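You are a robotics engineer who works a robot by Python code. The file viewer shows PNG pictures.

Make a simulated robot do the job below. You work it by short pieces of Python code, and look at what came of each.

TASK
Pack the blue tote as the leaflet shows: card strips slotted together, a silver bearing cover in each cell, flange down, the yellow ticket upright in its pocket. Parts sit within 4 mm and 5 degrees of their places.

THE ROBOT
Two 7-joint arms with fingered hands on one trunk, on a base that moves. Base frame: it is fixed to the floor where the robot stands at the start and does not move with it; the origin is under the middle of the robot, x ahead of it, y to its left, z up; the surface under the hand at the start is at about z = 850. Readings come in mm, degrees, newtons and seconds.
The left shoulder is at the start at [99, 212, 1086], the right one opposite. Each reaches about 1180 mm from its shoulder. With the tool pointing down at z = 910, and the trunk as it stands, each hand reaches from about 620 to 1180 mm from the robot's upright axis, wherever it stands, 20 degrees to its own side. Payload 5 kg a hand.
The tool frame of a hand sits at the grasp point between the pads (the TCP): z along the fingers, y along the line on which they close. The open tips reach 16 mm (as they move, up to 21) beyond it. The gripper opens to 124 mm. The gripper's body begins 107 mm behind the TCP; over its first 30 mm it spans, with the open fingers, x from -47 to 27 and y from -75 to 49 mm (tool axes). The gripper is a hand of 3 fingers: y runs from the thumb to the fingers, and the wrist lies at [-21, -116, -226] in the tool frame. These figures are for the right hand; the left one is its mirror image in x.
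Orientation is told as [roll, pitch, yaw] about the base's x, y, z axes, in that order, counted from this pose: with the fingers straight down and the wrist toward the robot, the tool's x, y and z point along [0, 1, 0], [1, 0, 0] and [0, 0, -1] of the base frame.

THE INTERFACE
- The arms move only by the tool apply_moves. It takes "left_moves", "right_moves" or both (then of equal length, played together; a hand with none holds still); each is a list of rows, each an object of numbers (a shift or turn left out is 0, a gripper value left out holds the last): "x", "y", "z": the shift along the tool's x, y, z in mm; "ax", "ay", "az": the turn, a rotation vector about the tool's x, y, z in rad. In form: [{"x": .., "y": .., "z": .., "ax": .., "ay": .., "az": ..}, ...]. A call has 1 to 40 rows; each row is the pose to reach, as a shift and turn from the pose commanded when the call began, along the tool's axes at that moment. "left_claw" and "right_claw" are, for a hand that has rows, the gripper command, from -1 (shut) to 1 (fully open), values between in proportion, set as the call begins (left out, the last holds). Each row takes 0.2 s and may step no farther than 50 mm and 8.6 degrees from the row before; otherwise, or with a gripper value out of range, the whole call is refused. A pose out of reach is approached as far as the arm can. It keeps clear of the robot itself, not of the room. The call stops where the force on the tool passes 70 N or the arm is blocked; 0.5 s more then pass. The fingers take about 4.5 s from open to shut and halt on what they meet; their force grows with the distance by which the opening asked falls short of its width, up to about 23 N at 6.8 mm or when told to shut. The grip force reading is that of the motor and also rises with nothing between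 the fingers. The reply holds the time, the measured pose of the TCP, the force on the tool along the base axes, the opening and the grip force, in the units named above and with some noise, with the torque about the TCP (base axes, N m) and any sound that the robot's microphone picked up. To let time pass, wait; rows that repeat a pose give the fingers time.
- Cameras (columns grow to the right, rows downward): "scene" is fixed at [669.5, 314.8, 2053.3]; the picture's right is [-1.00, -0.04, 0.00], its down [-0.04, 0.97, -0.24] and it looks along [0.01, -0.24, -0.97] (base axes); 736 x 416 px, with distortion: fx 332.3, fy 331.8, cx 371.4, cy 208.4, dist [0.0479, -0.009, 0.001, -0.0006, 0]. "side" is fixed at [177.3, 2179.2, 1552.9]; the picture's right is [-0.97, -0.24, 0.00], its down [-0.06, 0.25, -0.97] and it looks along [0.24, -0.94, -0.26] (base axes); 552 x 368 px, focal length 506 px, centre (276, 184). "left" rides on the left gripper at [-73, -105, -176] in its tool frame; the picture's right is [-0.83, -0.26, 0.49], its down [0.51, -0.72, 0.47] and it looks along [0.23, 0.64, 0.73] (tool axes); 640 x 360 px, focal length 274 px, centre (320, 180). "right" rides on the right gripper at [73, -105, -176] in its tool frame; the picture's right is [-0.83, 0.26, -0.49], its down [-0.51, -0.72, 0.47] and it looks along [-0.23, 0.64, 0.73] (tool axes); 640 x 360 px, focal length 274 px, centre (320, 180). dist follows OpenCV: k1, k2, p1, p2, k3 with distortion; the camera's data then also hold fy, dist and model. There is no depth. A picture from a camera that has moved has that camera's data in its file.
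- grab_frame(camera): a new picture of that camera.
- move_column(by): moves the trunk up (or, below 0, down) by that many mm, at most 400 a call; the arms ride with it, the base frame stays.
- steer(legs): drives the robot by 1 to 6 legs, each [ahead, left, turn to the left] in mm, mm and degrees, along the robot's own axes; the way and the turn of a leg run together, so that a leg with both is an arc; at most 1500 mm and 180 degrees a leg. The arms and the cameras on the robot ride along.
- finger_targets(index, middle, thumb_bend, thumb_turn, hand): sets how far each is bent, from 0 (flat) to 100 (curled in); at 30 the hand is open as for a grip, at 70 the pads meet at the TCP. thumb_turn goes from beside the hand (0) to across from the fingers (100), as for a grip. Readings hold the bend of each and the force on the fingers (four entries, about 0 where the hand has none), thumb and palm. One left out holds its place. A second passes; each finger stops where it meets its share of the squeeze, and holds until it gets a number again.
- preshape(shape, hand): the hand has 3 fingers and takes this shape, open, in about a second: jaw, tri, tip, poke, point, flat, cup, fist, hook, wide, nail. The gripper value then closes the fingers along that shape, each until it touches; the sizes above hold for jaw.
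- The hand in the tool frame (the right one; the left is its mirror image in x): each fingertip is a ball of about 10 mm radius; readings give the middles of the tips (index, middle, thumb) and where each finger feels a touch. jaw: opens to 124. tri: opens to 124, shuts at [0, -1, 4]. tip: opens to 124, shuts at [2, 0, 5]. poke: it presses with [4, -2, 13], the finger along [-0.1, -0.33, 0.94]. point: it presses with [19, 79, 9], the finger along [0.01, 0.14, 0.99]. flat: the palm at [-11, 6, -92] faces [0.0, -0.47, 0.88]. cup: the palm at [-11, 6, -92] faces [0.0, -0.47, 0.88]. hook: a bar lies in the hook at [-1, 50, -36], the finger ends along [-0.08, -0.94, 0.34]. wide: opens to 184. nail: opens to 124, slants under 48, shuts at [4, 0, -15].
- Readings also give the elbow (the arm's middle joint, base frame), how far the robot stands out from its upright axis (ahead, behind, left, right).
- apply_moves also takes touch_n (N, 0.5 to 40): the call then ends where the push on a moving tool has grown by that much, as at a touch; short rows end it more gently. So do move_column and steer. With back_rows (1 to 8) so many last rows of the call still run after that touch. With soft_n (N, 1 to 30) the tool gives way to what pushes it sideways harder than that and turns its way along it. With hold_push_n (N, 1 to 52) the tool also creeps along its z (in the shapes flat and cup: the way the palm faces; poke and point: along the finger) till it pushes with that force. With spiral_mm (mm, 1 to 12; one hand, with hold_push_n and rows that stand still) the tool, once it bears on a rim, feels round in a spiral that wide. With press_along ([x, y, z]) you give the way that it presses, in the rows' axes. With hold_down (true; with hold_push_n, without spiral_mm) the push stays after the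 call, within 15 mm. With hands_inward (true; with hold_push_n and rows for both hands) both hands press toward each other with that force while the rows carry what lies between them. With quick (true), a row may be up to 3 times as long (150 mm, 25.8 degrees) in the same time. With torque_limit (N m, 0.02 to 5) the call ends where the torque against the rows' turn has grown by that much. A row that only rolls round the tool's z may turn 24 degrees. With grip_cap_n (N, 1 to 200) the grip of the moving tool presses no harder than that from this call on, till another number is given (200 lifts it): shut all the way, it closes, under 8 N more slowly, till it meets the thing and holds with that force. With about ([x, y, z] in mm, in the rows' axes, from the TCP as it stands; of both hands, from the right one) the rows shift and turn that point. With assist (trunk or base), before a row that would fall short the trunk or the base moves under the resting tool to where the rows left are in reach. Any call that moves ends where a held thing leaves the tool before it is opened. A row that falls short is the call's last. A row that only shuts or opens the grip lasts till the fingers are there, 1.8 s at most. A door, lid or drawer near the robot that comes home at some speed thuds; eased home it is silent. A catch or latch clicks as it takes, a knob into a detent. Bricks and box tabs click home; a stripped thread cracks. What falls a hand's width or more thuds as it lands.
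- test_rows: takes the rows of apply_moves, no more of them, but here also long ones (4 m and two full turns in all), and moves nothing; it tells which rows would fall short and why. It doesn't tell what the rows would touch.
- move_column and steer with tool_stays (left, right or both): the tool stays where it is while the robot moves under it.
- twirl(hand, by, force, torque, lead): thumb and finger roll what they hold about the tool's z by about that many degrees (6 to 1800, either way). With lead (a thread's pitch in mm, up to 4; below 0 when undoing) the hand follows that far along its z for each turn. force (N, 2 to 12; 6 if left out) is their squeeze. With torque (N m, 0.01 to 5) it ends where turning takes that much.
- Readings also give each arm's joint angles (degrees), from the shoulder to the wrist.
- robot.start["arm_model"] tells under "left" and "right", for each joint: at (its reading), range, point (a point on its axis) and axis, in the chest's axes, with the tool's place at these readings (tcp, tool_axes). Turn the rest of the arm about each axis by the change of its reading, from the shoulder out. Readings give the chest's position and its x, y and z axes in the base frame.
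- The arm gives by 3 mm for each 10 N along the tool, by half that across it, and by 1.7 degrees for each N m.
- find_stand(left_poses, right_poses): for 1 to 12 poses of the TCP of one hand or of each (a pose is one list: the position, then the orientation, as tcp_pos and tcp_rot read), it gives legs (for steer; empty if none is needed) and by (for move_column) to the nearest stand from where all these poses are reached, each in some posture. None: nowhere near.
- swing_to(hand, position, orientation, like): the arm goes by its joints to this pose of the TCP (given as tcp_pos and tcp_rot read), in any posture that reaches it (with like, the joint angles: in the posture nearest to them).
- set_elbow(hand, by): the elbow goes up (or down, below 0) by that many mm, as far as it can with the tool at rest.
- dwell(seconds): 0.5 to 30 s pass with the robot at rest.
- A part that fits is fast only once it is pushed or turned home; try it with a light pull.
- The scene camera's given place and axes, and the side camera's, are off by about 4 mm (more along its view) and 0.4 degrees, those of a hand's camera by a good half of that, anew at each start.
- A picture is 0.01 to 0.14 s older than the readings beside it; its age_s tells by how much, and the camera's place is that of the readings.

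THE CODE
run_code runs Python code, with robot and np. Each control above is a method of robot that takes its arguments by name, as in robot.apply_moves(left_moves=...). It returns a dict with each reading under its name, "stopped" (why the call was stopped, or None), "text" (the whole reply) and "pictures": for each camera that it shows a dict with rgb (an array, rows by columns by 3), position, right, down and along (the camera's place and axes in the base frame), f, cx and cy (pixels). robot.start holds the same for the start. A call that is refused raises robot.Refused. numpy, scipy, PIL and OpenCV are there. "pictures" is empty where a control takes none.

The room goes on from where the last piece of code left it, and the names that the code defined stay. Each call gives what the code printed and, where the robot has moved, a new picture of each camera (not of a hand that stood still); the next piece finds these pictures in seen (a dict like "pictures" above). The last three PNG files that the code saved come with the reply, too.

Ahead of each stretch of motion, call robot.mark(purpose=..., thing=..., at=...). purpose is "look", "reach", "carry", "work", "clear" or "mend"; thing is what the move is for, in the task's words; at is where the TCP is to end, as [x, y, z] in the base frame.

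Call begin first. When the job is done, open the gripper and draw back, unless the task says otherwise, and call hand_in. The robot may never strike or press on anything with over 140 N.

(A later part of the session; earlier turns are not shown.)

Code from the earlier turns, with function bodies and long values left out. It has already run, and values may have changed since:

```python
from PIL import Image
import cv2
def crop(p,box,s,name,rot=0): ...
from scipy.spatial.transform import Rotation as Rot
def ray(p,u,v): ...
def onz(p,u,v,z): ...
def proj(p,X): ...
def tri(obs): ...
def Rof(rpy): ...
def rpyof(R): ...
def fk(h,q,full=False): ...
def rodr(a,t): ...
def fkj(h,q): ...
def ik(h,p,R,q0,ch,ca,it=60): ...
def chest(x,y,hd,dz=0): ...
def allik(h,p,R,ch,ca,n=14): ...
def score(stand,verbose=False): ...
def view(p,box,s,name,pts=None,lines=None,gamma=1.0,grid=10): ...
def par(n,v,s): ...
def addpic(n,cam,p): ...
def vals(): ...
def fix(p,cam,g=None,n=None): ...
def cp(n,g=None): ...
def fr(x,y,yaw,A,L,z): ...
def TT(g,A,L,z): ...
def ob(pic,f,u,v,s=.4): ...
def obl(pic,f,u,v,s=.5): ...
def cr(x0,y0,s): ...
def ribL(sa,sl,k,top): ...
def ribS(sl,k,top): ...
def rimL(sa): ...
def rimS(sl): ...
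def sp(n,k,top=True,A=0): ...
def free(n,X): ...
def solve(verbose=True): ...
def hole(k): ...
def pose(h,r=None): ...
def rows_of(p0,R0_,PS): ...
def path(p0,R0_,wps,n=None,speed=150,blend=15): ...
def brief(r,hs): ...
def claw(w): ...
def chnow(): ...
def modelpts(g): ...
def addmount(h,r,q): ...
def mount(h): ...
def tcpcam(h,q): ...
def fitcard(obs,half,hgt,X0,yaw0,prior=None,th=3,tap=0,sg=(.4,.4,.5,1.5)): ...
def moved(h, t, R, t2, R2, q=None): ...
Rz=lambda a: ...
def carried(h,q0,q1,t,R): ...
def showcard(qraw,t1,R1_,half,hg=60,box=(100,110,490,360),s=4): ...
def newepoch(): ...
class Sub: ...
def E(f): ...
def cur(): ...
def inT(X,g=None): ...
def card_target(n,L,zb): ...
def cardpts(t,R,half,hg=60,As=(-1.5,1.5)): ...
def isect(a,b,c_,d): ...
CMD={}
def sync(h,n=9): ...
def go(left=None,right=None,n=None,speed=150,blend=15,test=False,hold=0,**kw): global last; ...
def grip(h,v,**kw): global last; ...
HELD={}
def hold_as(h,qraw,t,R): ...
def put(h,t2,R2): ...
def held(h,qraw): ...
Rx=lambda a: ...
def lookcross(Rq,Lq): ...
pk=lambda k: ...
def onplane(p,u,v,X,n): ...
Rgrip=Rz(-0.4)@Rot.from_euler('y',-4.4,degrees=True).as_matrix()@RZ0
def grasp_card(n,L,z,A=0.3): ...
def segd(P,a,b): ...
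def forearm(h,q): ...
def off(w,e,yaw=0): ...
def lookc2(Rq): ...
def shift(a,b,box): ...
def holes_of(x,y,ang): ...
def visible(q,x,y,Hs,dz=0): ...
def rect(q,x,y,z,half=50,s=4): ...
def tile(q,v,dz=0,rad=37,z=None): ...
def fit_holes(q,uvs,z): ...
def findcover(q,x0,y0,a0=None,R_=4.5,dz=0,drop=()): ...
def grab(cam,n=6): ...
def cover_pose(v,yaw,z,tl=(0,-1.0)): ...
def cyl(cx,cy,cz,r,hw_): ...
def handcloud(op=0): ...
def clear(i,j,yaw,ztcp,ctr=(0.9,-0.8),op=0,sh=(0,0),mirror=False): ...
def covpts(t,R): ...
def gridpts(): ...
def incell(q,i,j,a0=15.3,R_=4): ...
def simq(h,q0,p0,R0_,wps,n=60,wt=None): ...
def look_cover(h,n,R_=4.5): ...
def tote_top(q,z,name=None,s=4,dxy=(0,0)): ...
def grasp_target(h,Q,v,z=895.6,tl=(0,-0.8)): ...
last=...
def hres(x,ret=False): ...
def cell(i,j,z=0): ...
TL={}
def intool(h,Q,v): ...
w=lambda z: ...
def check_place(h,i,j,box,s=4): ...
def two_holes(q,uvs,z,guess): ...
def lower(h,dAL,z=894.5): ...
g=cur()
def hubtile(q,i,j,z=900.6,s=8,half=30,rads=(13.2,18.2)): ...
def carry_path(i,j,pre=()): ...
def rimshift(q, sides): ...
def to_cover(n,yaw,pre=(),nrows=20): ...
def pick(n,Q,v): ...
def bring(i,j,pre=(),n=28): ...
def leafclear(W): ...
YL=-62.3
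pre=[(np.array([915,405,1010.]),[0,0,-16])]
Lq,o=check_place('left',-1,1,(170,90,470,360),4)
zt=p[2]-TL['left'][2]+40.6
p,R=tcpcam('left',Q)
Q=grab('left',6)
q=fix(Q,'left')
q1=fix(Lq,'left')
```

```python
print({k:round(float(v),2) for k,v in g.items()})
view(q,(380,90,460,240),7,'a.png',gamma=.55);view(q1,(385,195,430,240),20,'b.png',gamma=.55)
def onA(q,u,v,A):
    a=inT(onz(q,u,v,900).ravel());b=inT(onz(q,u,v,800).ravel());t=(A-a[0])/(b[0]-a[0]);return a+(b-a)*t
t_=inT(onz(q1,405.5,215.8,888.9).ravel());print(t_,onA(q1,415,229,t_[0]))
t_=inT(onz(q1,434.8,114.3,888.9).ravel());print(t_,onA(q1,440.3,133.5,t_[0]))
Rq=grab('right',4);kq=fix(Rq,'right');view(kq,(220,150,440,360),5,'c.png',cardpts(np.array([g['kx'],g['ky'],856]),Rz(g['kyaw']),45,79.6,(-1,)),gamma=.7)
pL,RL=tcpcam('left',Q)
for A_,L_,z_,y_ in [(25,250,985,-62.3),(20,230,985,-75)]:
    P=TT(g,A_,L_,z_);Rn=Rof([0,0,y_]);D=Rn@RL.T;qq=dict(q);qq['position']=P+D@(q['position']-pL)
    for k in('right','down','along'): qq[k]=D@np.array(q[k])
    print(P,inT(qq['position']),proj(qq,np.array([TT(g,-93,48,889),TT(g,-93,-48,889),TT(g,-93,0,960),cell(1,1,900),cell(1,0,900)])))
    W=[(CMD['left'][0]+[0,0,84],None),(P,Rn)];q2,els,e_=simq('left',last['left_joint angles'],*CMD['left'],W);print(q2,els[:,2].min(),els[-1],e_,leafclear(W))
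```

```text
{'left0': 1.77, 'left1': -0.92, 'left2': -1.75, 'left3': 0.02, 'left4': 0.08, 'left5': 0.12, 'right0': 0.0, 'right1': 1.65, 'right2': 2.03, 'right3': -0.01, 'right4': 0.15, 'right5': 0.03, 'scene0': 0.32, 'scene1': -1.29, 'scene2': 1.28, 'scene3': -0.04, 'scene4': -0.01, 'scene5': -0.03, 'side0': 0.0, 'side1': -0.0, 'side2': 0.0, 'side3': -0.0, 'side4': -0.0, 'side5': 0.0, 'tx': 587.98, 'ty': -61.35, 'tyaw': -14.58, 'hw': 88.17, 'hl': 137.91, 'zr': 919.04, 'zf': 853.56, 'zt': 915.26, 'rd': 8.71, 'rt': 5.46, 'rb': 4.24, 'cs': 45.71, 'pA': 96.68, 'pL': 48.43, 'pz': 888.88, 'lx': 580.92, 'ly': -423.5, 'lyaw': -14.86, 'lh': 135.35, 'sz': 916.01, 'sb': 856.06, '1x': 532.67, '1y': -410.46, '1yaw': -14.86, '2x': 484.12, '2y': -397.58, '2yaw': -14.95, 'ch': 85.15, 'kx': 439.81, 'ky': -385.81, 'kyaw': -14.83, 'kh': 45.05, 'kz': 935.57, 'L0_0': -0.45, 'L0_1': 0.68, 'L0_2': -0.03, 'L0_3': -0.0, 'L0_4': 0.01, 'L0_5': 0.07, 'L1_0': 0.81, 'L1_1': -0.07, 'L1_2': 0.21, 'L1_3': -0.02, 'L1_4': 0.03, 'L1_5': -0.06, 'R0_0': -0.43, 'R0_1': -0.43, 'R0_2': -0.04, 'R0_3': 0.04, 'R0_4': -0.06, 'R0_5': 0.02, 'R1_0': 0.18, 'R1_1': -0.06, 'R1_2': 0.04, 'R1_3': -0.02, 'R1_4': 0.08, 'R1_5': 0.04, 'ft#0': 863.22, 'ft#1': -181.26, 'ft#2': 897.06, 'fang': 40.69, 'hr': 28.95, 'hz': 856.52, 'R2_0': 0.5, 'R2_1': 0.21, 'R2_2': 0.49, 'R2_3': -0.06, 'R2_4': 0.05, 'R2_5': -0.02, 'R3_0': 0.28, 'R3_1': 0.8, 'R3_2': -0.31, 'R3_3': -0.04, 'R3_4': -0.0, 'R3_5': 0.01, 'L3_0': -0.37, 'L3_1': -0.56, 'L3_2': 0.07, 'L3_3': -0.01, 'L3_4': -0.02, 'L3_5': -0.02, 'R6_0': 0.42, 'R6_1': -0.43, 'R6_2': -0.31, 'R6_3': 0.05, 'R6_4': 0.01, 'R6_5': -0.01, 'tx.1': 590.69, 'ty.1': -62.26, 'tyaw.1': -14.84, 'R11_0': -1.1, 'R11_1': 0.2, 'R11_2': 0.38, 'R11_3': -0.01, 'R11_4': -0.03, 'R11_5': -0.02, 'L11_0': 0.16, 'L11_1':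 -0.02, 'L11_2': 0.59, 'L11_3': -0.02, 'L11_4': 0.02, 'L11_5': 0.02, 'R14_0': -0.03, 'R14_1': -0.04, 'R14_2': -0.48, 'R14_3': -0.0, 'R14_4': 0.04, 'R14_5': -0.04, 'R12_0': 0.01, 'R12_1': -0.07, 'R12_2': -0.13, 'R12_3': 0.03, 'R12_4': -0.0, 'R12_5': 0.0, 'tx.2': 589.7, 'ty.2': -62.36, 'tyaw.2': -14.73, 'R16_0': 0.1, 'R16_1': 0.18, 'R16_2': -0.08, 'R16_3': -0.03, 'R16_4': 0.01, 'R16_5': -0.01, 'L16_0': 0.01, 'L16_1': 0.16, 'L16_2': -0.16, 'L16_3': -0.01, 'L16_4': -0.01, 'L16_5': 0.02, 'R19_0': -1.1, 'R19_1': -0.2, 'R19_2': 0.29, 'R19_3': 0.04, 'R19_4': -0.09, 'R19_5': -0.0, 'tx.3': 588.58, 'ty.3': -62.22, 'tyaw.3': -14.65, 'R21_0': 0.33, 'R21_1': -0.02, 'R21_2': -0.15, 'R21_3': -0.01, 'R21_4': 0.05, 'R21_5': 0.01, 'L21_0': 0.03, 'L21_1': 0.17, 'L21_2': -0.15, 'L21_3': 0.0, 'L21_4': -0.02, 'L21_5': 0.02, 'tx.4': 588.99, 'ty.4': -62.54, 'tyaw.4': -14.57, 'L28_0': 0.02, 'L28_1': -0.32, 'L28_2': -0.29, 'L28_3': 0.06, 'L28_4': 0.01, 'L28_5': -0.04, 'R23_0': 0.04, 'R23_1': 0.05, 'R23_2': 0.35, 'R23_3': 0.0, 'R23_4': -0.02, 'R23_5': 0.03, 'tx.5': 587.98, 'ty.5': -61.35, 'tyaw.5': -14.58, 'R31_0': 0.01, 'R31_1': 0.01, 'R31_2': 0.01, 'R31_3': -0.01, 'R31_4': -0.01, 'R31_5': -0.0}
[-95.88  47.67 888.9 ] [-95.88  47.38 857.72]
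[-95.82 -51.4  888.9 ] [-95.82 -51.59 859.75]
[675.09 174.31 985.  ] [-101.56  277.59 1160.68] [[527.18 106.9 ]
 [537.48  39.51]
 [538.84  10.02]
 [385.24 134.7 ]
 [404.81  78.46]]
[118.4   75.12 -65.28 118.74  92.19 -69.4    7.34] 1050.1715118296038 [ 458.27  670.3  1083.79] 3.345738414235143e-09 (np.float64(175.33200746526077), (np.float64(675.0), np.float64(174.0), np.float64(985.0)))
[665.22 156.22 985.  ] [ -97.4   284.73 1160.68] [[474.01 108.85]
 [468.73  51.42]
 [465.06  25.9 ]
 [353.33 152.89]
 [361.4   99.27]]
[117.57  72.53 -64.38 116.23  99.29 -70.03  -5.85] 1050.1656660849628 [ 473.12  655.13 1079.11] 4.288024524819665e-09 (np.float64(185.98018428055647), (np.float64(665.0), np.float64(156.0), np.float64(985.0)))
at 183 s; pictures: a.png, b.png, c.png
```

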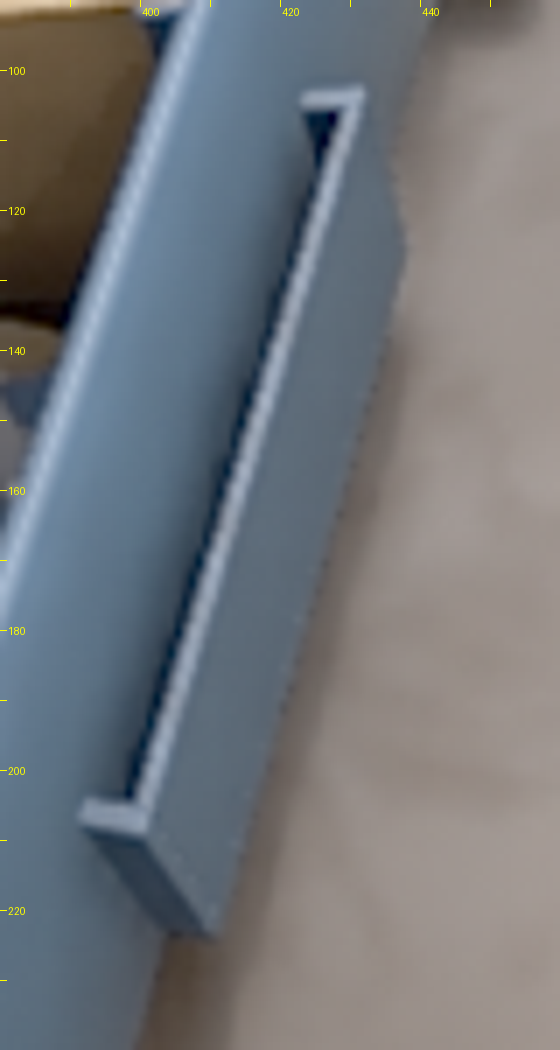

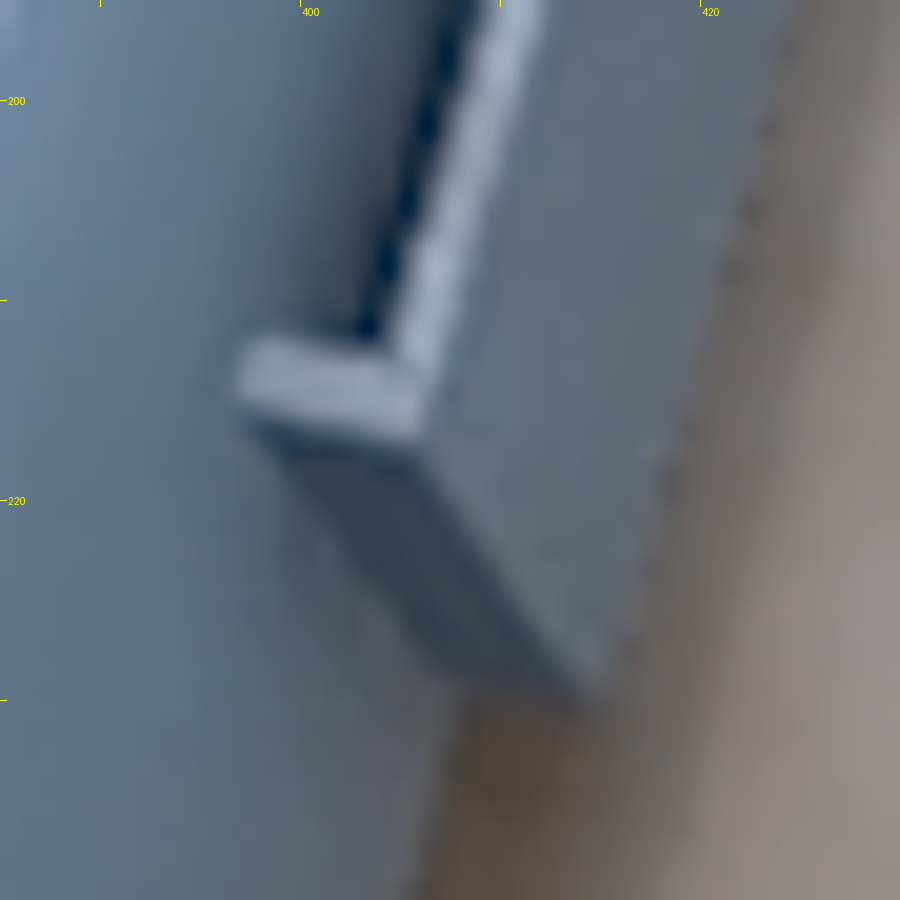

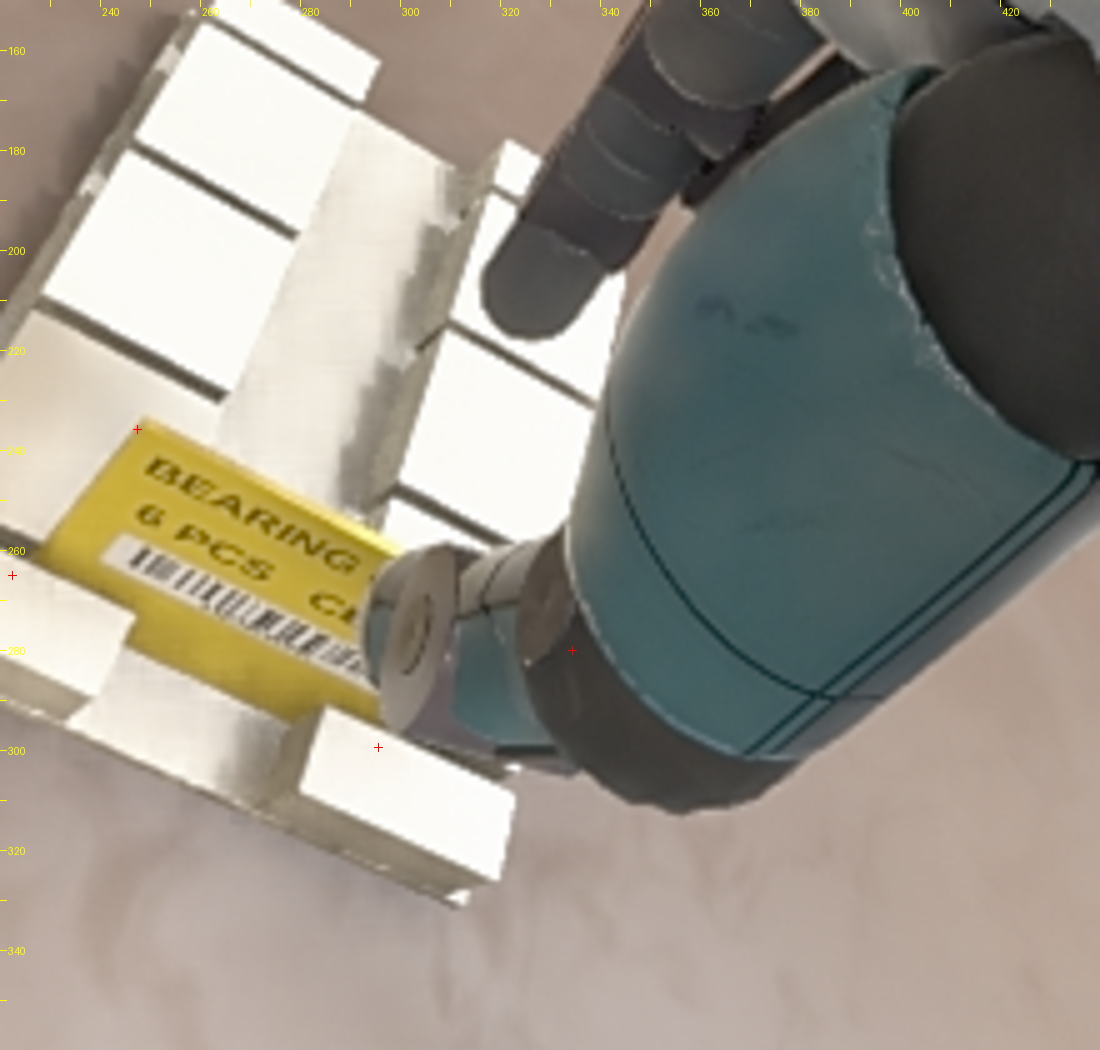

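```python
P=TT(g,24,225,985)
robot.mark(purpose='clear',thing='silver bearing cover',at=P.tolist())
go(left=[(CMD['left'][0]+[0,0,84],None),(P,[0,0,-75])],n=12,blend=14)
kp,kR=grasp_card('k',0,930,A=0.3);print(kp,rpyof(kR))
robot.mark(purpose='reach',thing='yellow ticket',at=kp.tolist())
last=robot.preshape(shape='jaw',hand='right');brief(last,['right'])
go(right=[(kp+[0,0,25],kR),(kp,kR)],n=12,blend=3,right_claw=claw(20))
Rq=grab('right',4);kq=fix(Rq,'right');view(kq,(200,130,420,360),5,'c.png',cardpts(np.array([g['kx'],g['ky'],856]),Rz(g['kyaw']),45,79.6,(-1,))+[tcpcam('right',Rq)[0]],gamma=.7)
S=grab('scene',6);tote_top(fix(S,'scene'),900.6,'b.png');
```

```text
t 186.2 stopped None
  left tcp_pos=[667.3, 151.3, 983.9] tcp_rot=[0.1, -0.1, -74.9] wrist_force=[0.6, 0.5, -0.4] ft_torque=[-0.01, -0.02, 0.01] grip_width=38.8 gripper_force=0.1 finger forces=[0.0, 0.0, 0.0, 0.1, 0.0, 0.1] fingertips=[[-0.9, 29.9, 6.1], [11.8, -4.2, -57.6], [0.5, -31.8, 3.6]] joint angles=[117.9, 72.0, -64.7, 115.8, 99.0, -69.9, -5.7] elbow=[478.5, 653.8, 1076.6]
  + left joints allow a turn about the tool's z of: [170.0, -170.0]
  err [-0.53  0.93 -1.1 ] [-0.07 -0.12  0.1 ]
[ 440.1  -385.88  930.  ] [  0.    -4.4  -15.23]
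t 187.1 stopped None
  right tcp_pos=[441.5, -385.0, 985.3] tcp_rot=[0.1, -4.3, -15.0] wrist_force=[-0.6, 0.5, -0.7] ft_torque=[0.01, 0.0, 0.01] grip_width=113.7 gripper_force=0.0 finger forces=[0.1, 0.1, 0.1, 0.0, 0.1, 0.1] fingertips=[[8.8, 68.6, 4.1], [-14.1, 63.9, 4.5], [-0.1, -71.4, 1.8]] joint angles=[116.8, 71.7, -63.7, 124.3, 70.0, -75.0, 42.4] elbow=[-85.2, -537.2, 1072.2]
t 189.9 stopped None
  right tcp_pos=[441.8, -384.8, 928.3] tcp_rot=[0.0, -4.3, -15.0] wrist_force=[-0.6, 0.7, -0.7] ft_torque=[-0.02, -0.02, -0.01] grip_width=18.0 gripper_force=0.0 finger forces=[0.1, 0.1, 0.0, 0.1, 0.0, 0.0] fingertips=[[7.9, 18.9, 5.5], [-15.5, 20.4, 5.1], [-0.9, -20.6, 3.9]] joint angles=[111.3, 72.8, -65.3, 125.7, 64.8, -70.3, 44.1] elbow=[-94.2, -534.2, 1061.0]
  + right joints allow a turn about the tool's z of: [120.0, -210.0]
  err [ 1.7   1.08 -1.7 ] [0.03 0.1  0.23]
at 190 s; pictures: scene, right, left, side, c.png, b.png
```

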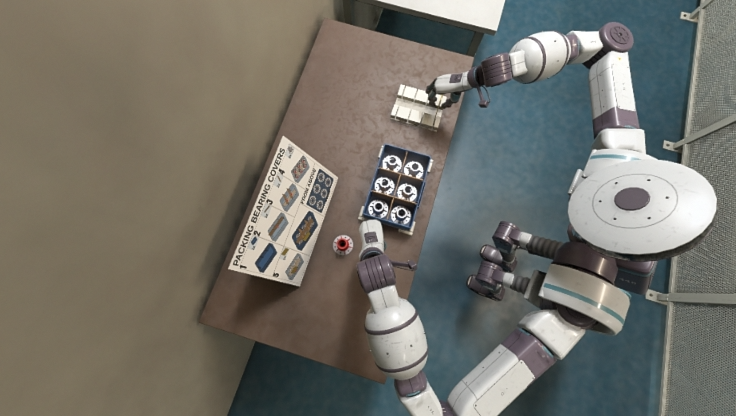

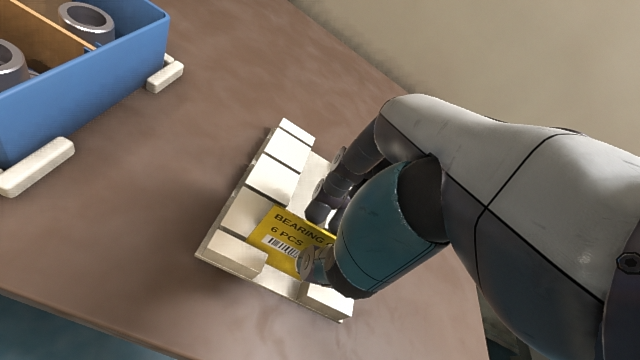

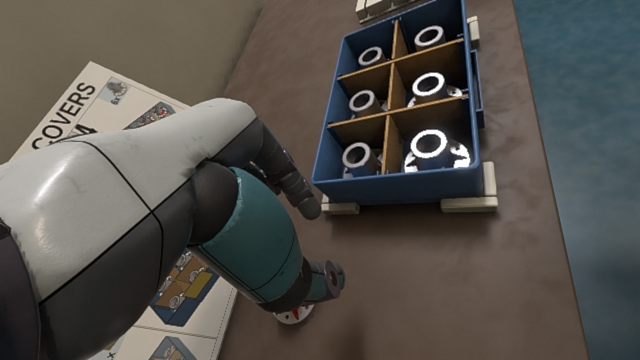

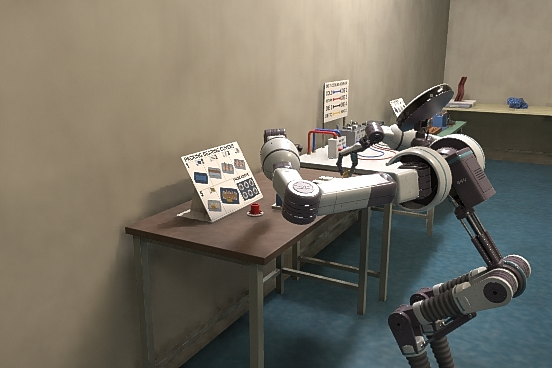

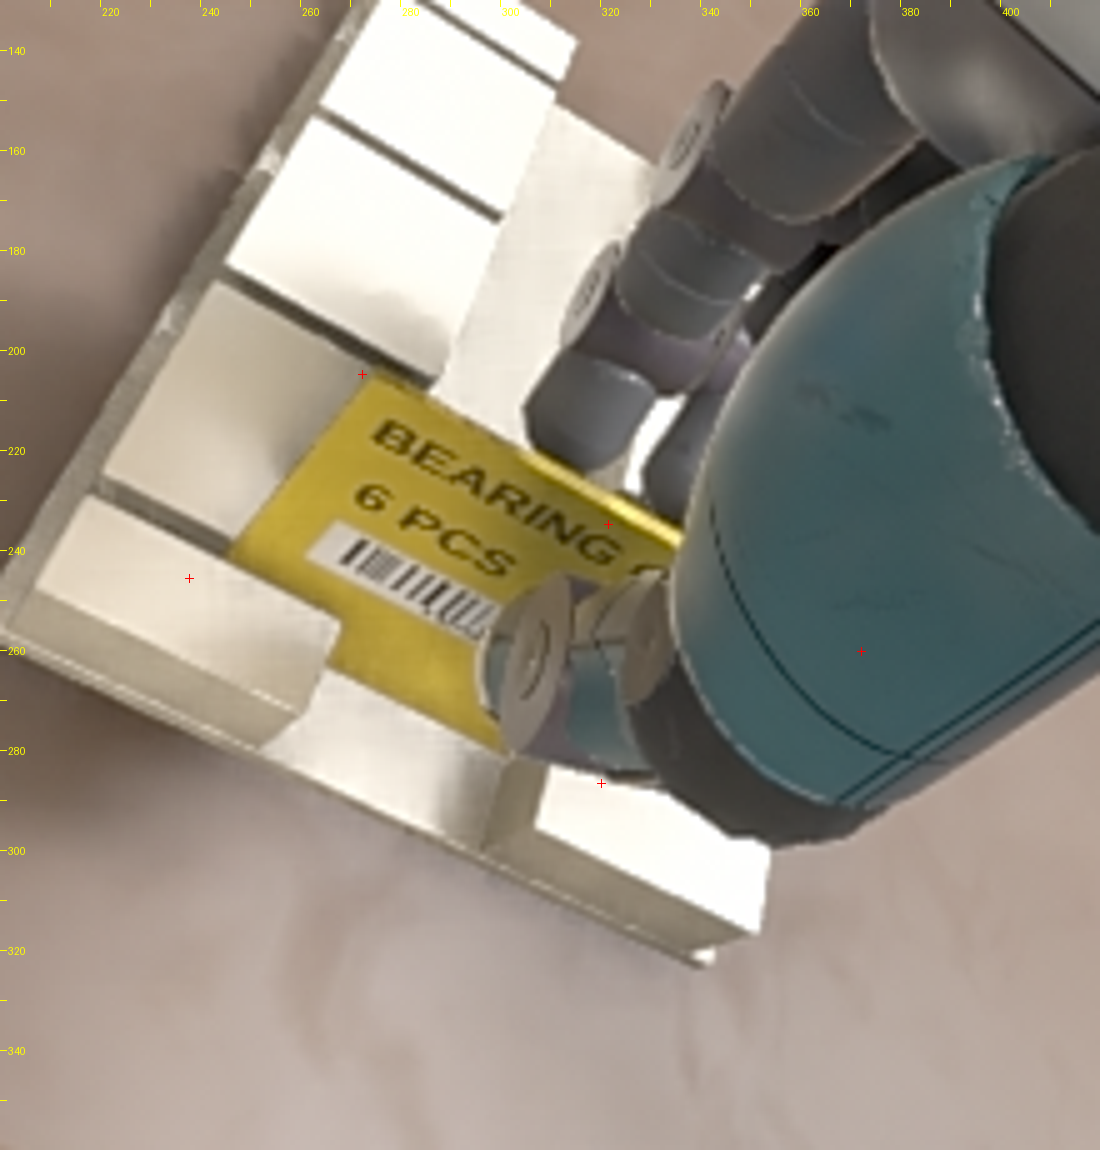

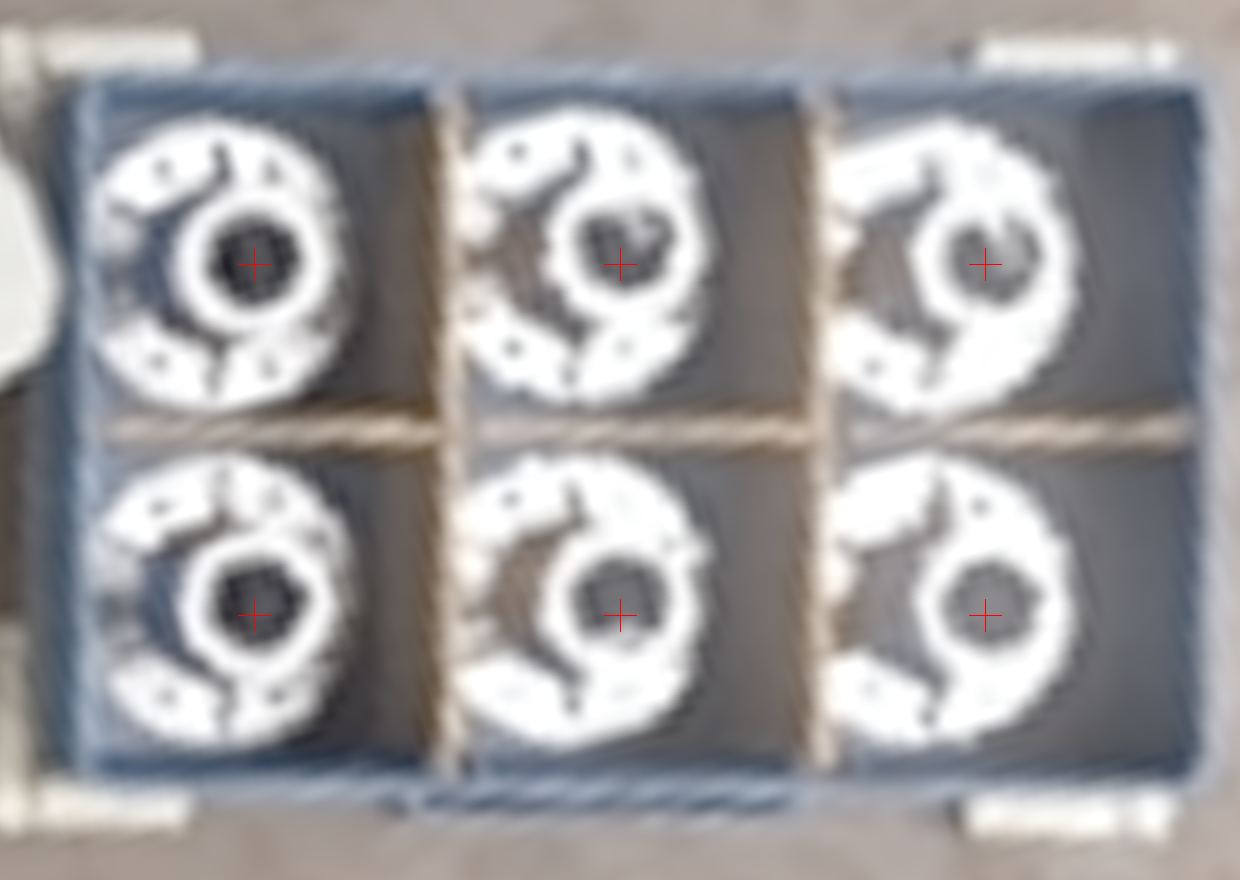

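```python
grip('right',-1,grip_cap_n=13)
Rq=grab('right',4);kq=fix(Rq,'right');view(kq,(200,130,420,360),5,'c.png',cardpts(np.array([g['kx'],g['ky'],856]),Rz(g['kyaw']),45,79.6,(-1,))+[tcpcam('right',Rq)[0]],gamma=.7)
print(HELD, Rot.from_matrix(Rgrip).as_euler('xyz',degrees=True))
for k in HELD: print(k,Rot.from_matrix(Rof([0,-4.4,-.4])@HELD[k][1]).as_euler('xyz',degrees=True))
```

```text
t 191.3 stopped None
  right tcp_pos=[441.8, -384.8, 928.4] tcp_rot=[0.1, -4.3, -15.1] wrist_force=[-1.1, 1.2, -1.0] ft_torque=[0.02, 0.03, -0.05] grip_width=0.1 gripper_force=13.3 finger forces=[9.7, 2.8, 0.0, 0.0, 12.5, 0.1] fingertips=[[9.3, 5.4, 5.3], [-15.9, 8.0, 4.6], [0.5, -9.7, 4.5]] joint angles=[111.3, 72.8, -65.3, 125.7, 64.8, -70.3, 44.2] elbow=[-94.2, -534.2, 1061.0]
  + left_mean force: [-0.12, 0.17, -0.08]
  + right_mean force: [0.04, 0.15, 0.2]
  + right_touch: [[9.3, -1.2, 5.4], [-17.1, -0.3, 3.6], [0.9, -3.2, 5.2]]
  + right joints allow a turn about the tool's z of: [120.0, -210.0]
{'right': (array([-59.26,  -1.8 ,  50.58]), array([[ 0.06,  1.  ,  0.02],
       [ 0.99, -0.06,  0.08],
       [ 0.08,  0.01, -1.  ]])), 'left': (array([ 0.9 , -0.58, 44.92]), array([[ 0.97,  0.25,  0.  ],
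       [ 0.25, -0.97, -0.  ],
       [ 0.  ,  0.  , -1.  ]]))} [175.6   0.   89.6]
right [-1.05  0.34  2.87]
left [-4.46 -1.03 75.39]
at 191 s; pictures: scene, right, side, c.png
```

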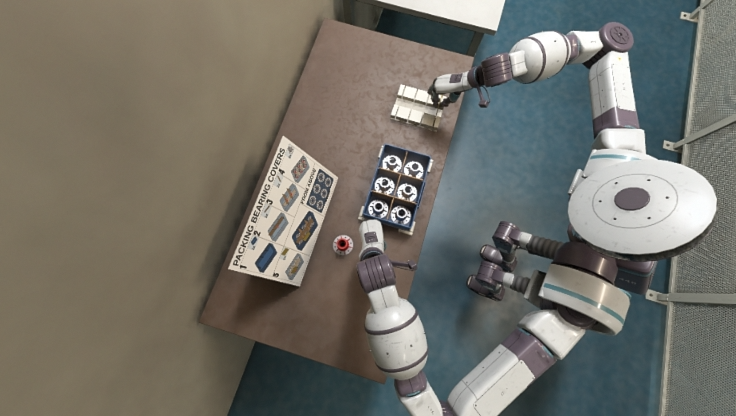

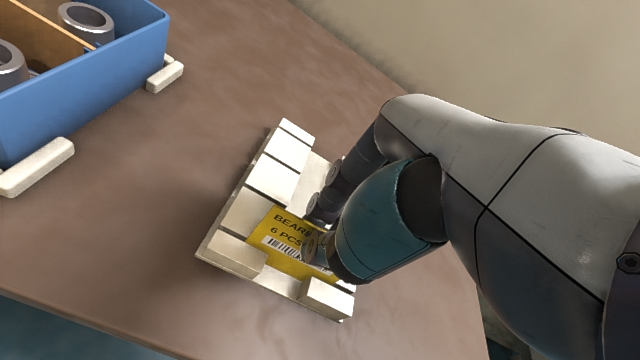

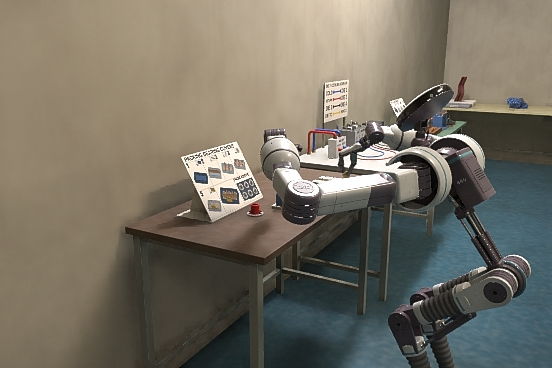

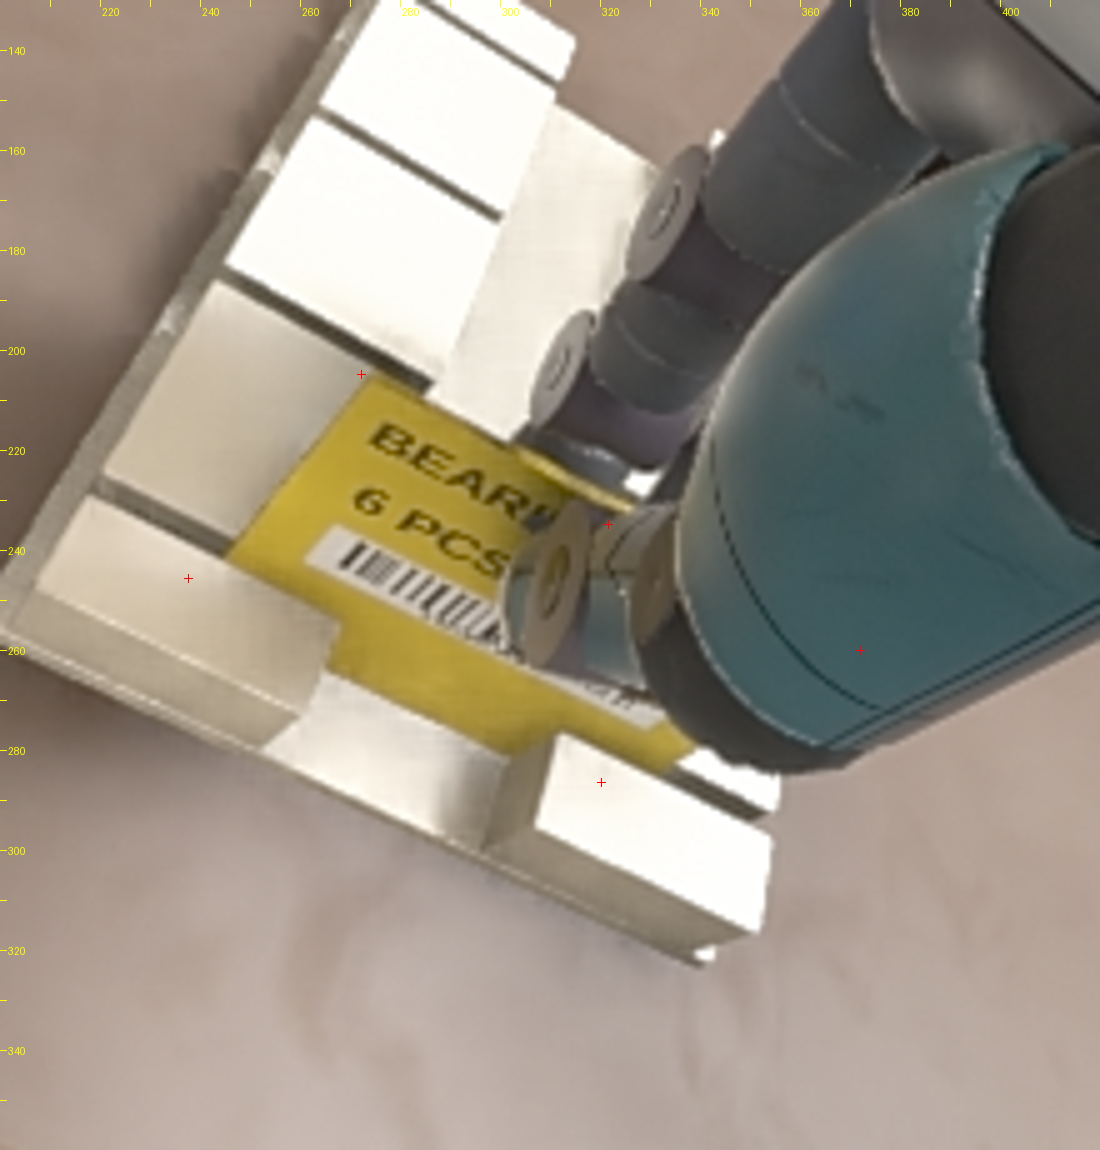

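```python
pc,Rc=CMD['right'];Rt=Rz(g['tyaw'])@Rgrip
H=TT(g,-91,0,998)
W=[(pc+[0,0,55],None),(TT(g,-100,-200,1004),Rt),(H,Rt)]
q2,els,e_=simq('right',last['right_joint angles'],*CMD['right'],W+[(TT(g,-91,0,932),Rt)]);print(q2,els[:,2].min(),els[-1],e_)
go(right=W+[(TT(g,-91,0,932),Rt)],n=20,blend=10,test=True)
assert e_<1
robot.mark(purpose='carry',thing='yellow ticket',at=TT(g,-90,0,933).tolist())
go(right=W,n=19,blend=10)
Rq=grab('right',6);kq=fix(Rq,'right');Lq=grab('left',6);lq=fix(Lq,'left')
view(kq,(190,170,380,330),6,'a.png',[pk(1)(g),pk(-1)(g),tcpcam('right',Rq)[0]],gamma=.7)
view(lq,(430,0,530,140),8,'b.png',[pk(1)(g),pk(-1)(g)],gamma=.6)
```

```text
[120.72  31.34 -75.48 133.62  52.65 -99.92  83.62] 1055.9723105838113 [ 233.23 -437.33 1055.97] 1.859372858228601e-08
every row is in reach
right fingertips at the last pose, as now bent (base frame): [[507.0, -30.0, 926.0], [503.0, -55.0, 928.0], [490.0, -34.0, 927.0]]
t 195.6 stopped None
  right tcp_pos=[499.3, -35.4, 997.2] tcp_rot=[0.1, -4.3, -14.6] wrist_force=[0.0, -0.1, 0.1] ft_torque=[0.02, 0.0, 0.0] grip_width=0.1 gripper_force=13.2 finger forces=[9.5, 3.1, 0.0, 0.0, 12.6, 0.1] fingertips=[[8.3, 5.7, 4.8], [-15.9, 8.0, 4.6], [0.7, -11.1, 2.4]] joint angles=[125.5, 30.1, -70.9, 131.8, 59.9, -102.3, 82.3] elbow=[241.8, -430.9, 1096.8]
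  + right_touch: [[6.7, -1.5, 5.3], [-15.8, 0.1, 2.5], [1.6, -2.5, 4.0]]
  + right joints allow a turn about the tool's z of: [100.0, -250.0]
  err [-0.61  3.05 -0.8 ] [0.12 0.07 0.38]
at 196 s; pictures: scene, right, side, a.png, b.png
```

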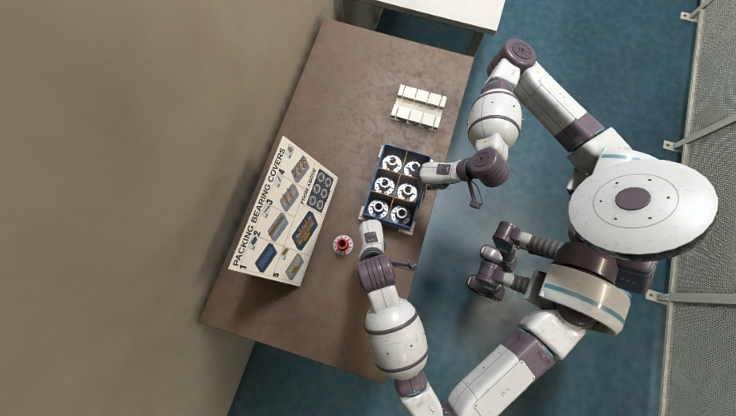

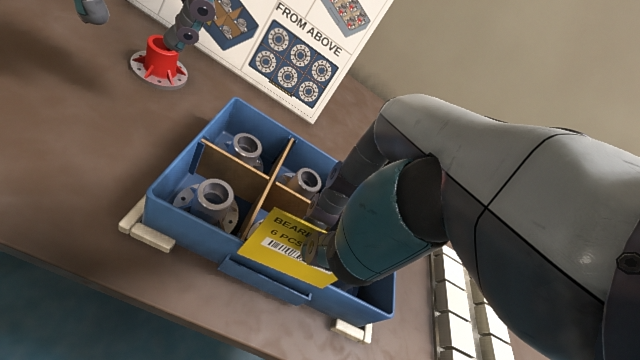

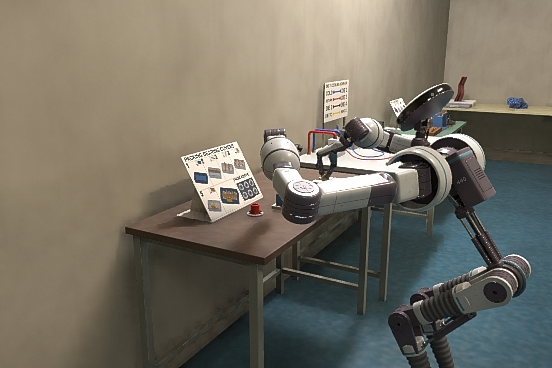

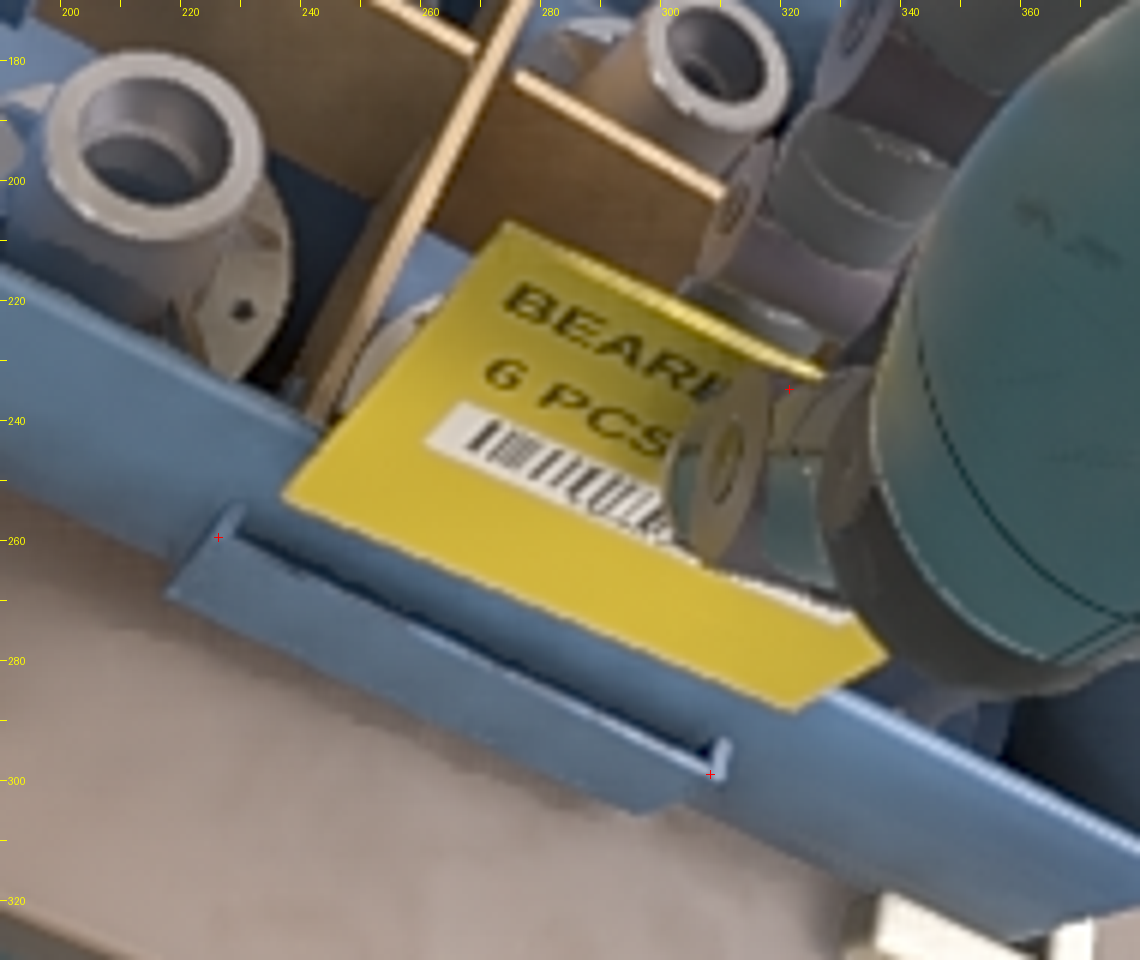

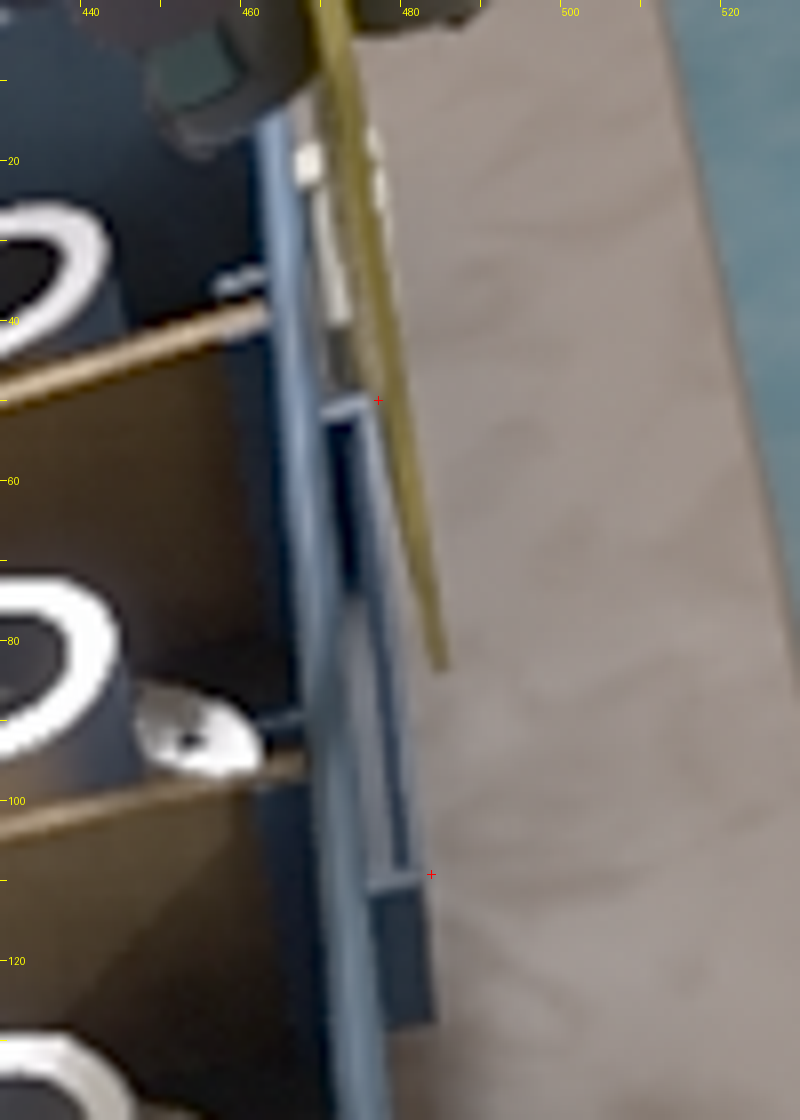

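```python
def pocket_top(q,z=888.9,s=10):
    A,L=np.meshgrid(np.arange(-78,-106,-1/s)-.5/s,np.arange(60,-60,-1/s)-.5/s,indexing='ij')
    X=np.c_[A.ravel(),L.ravel(),np.zeros(A.size)]@Rz(g['tyaw']).T+[g['tx'],g['ty'],z]
    uv=proj(q,X).reshape(A.shape+(2,)).astype(np.float32)-.5
    im=(255*(cv2.remap(q['f32'].astype(np.float32),uv[...,0],uv[...,1],cv2.INTER_CUBIC).clip(0,255)/255)**.6).astype(np.uint8)
    for k in(1,-1): cv2.drawMarker(im,(int((60-k*48.4)*s),int((96.7-78)*s)),(255,0,0),cv2.MARKER_CROSS,2*s,1)
    return im
Image.fromarray(np.vstack([pocket_top(x) for x in(kq,lq,q,q1)])).save('a.png')
view(kq,(230,200,345,295),11,'b.png',gamma=.8)
print(inT(kq['position']),inT(lq['position']),inT(tcpcam('right',Rq)[0]),inT(pose('right')[0]),rimshift(kq,[(0,1),(1,1),(1,-1)]),rimshift(lq,[(0,1),(1,-1)]))
```

```text
[-211.15   74.78 1162.45] [ -93.43  281.07 1159.53] [-93.62   3.42 998.44] [-92.36   2.8  997.2 ] {(0, 1): (np.float64(2.8), np.float64(0.1), 38), (1, 1): (np.float64(1.7), np.float64(0.2), 34), (1, -1): (np.float64(-2.9), np.float64(0.2), 10)} {(0, 1): (np.float64(3.1), np.float64(0.2), 58), (1, -1): (np.float64(-1.7), np.float64(0.6), 23)}
at 196 s; pictures: a.png, b.png
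```

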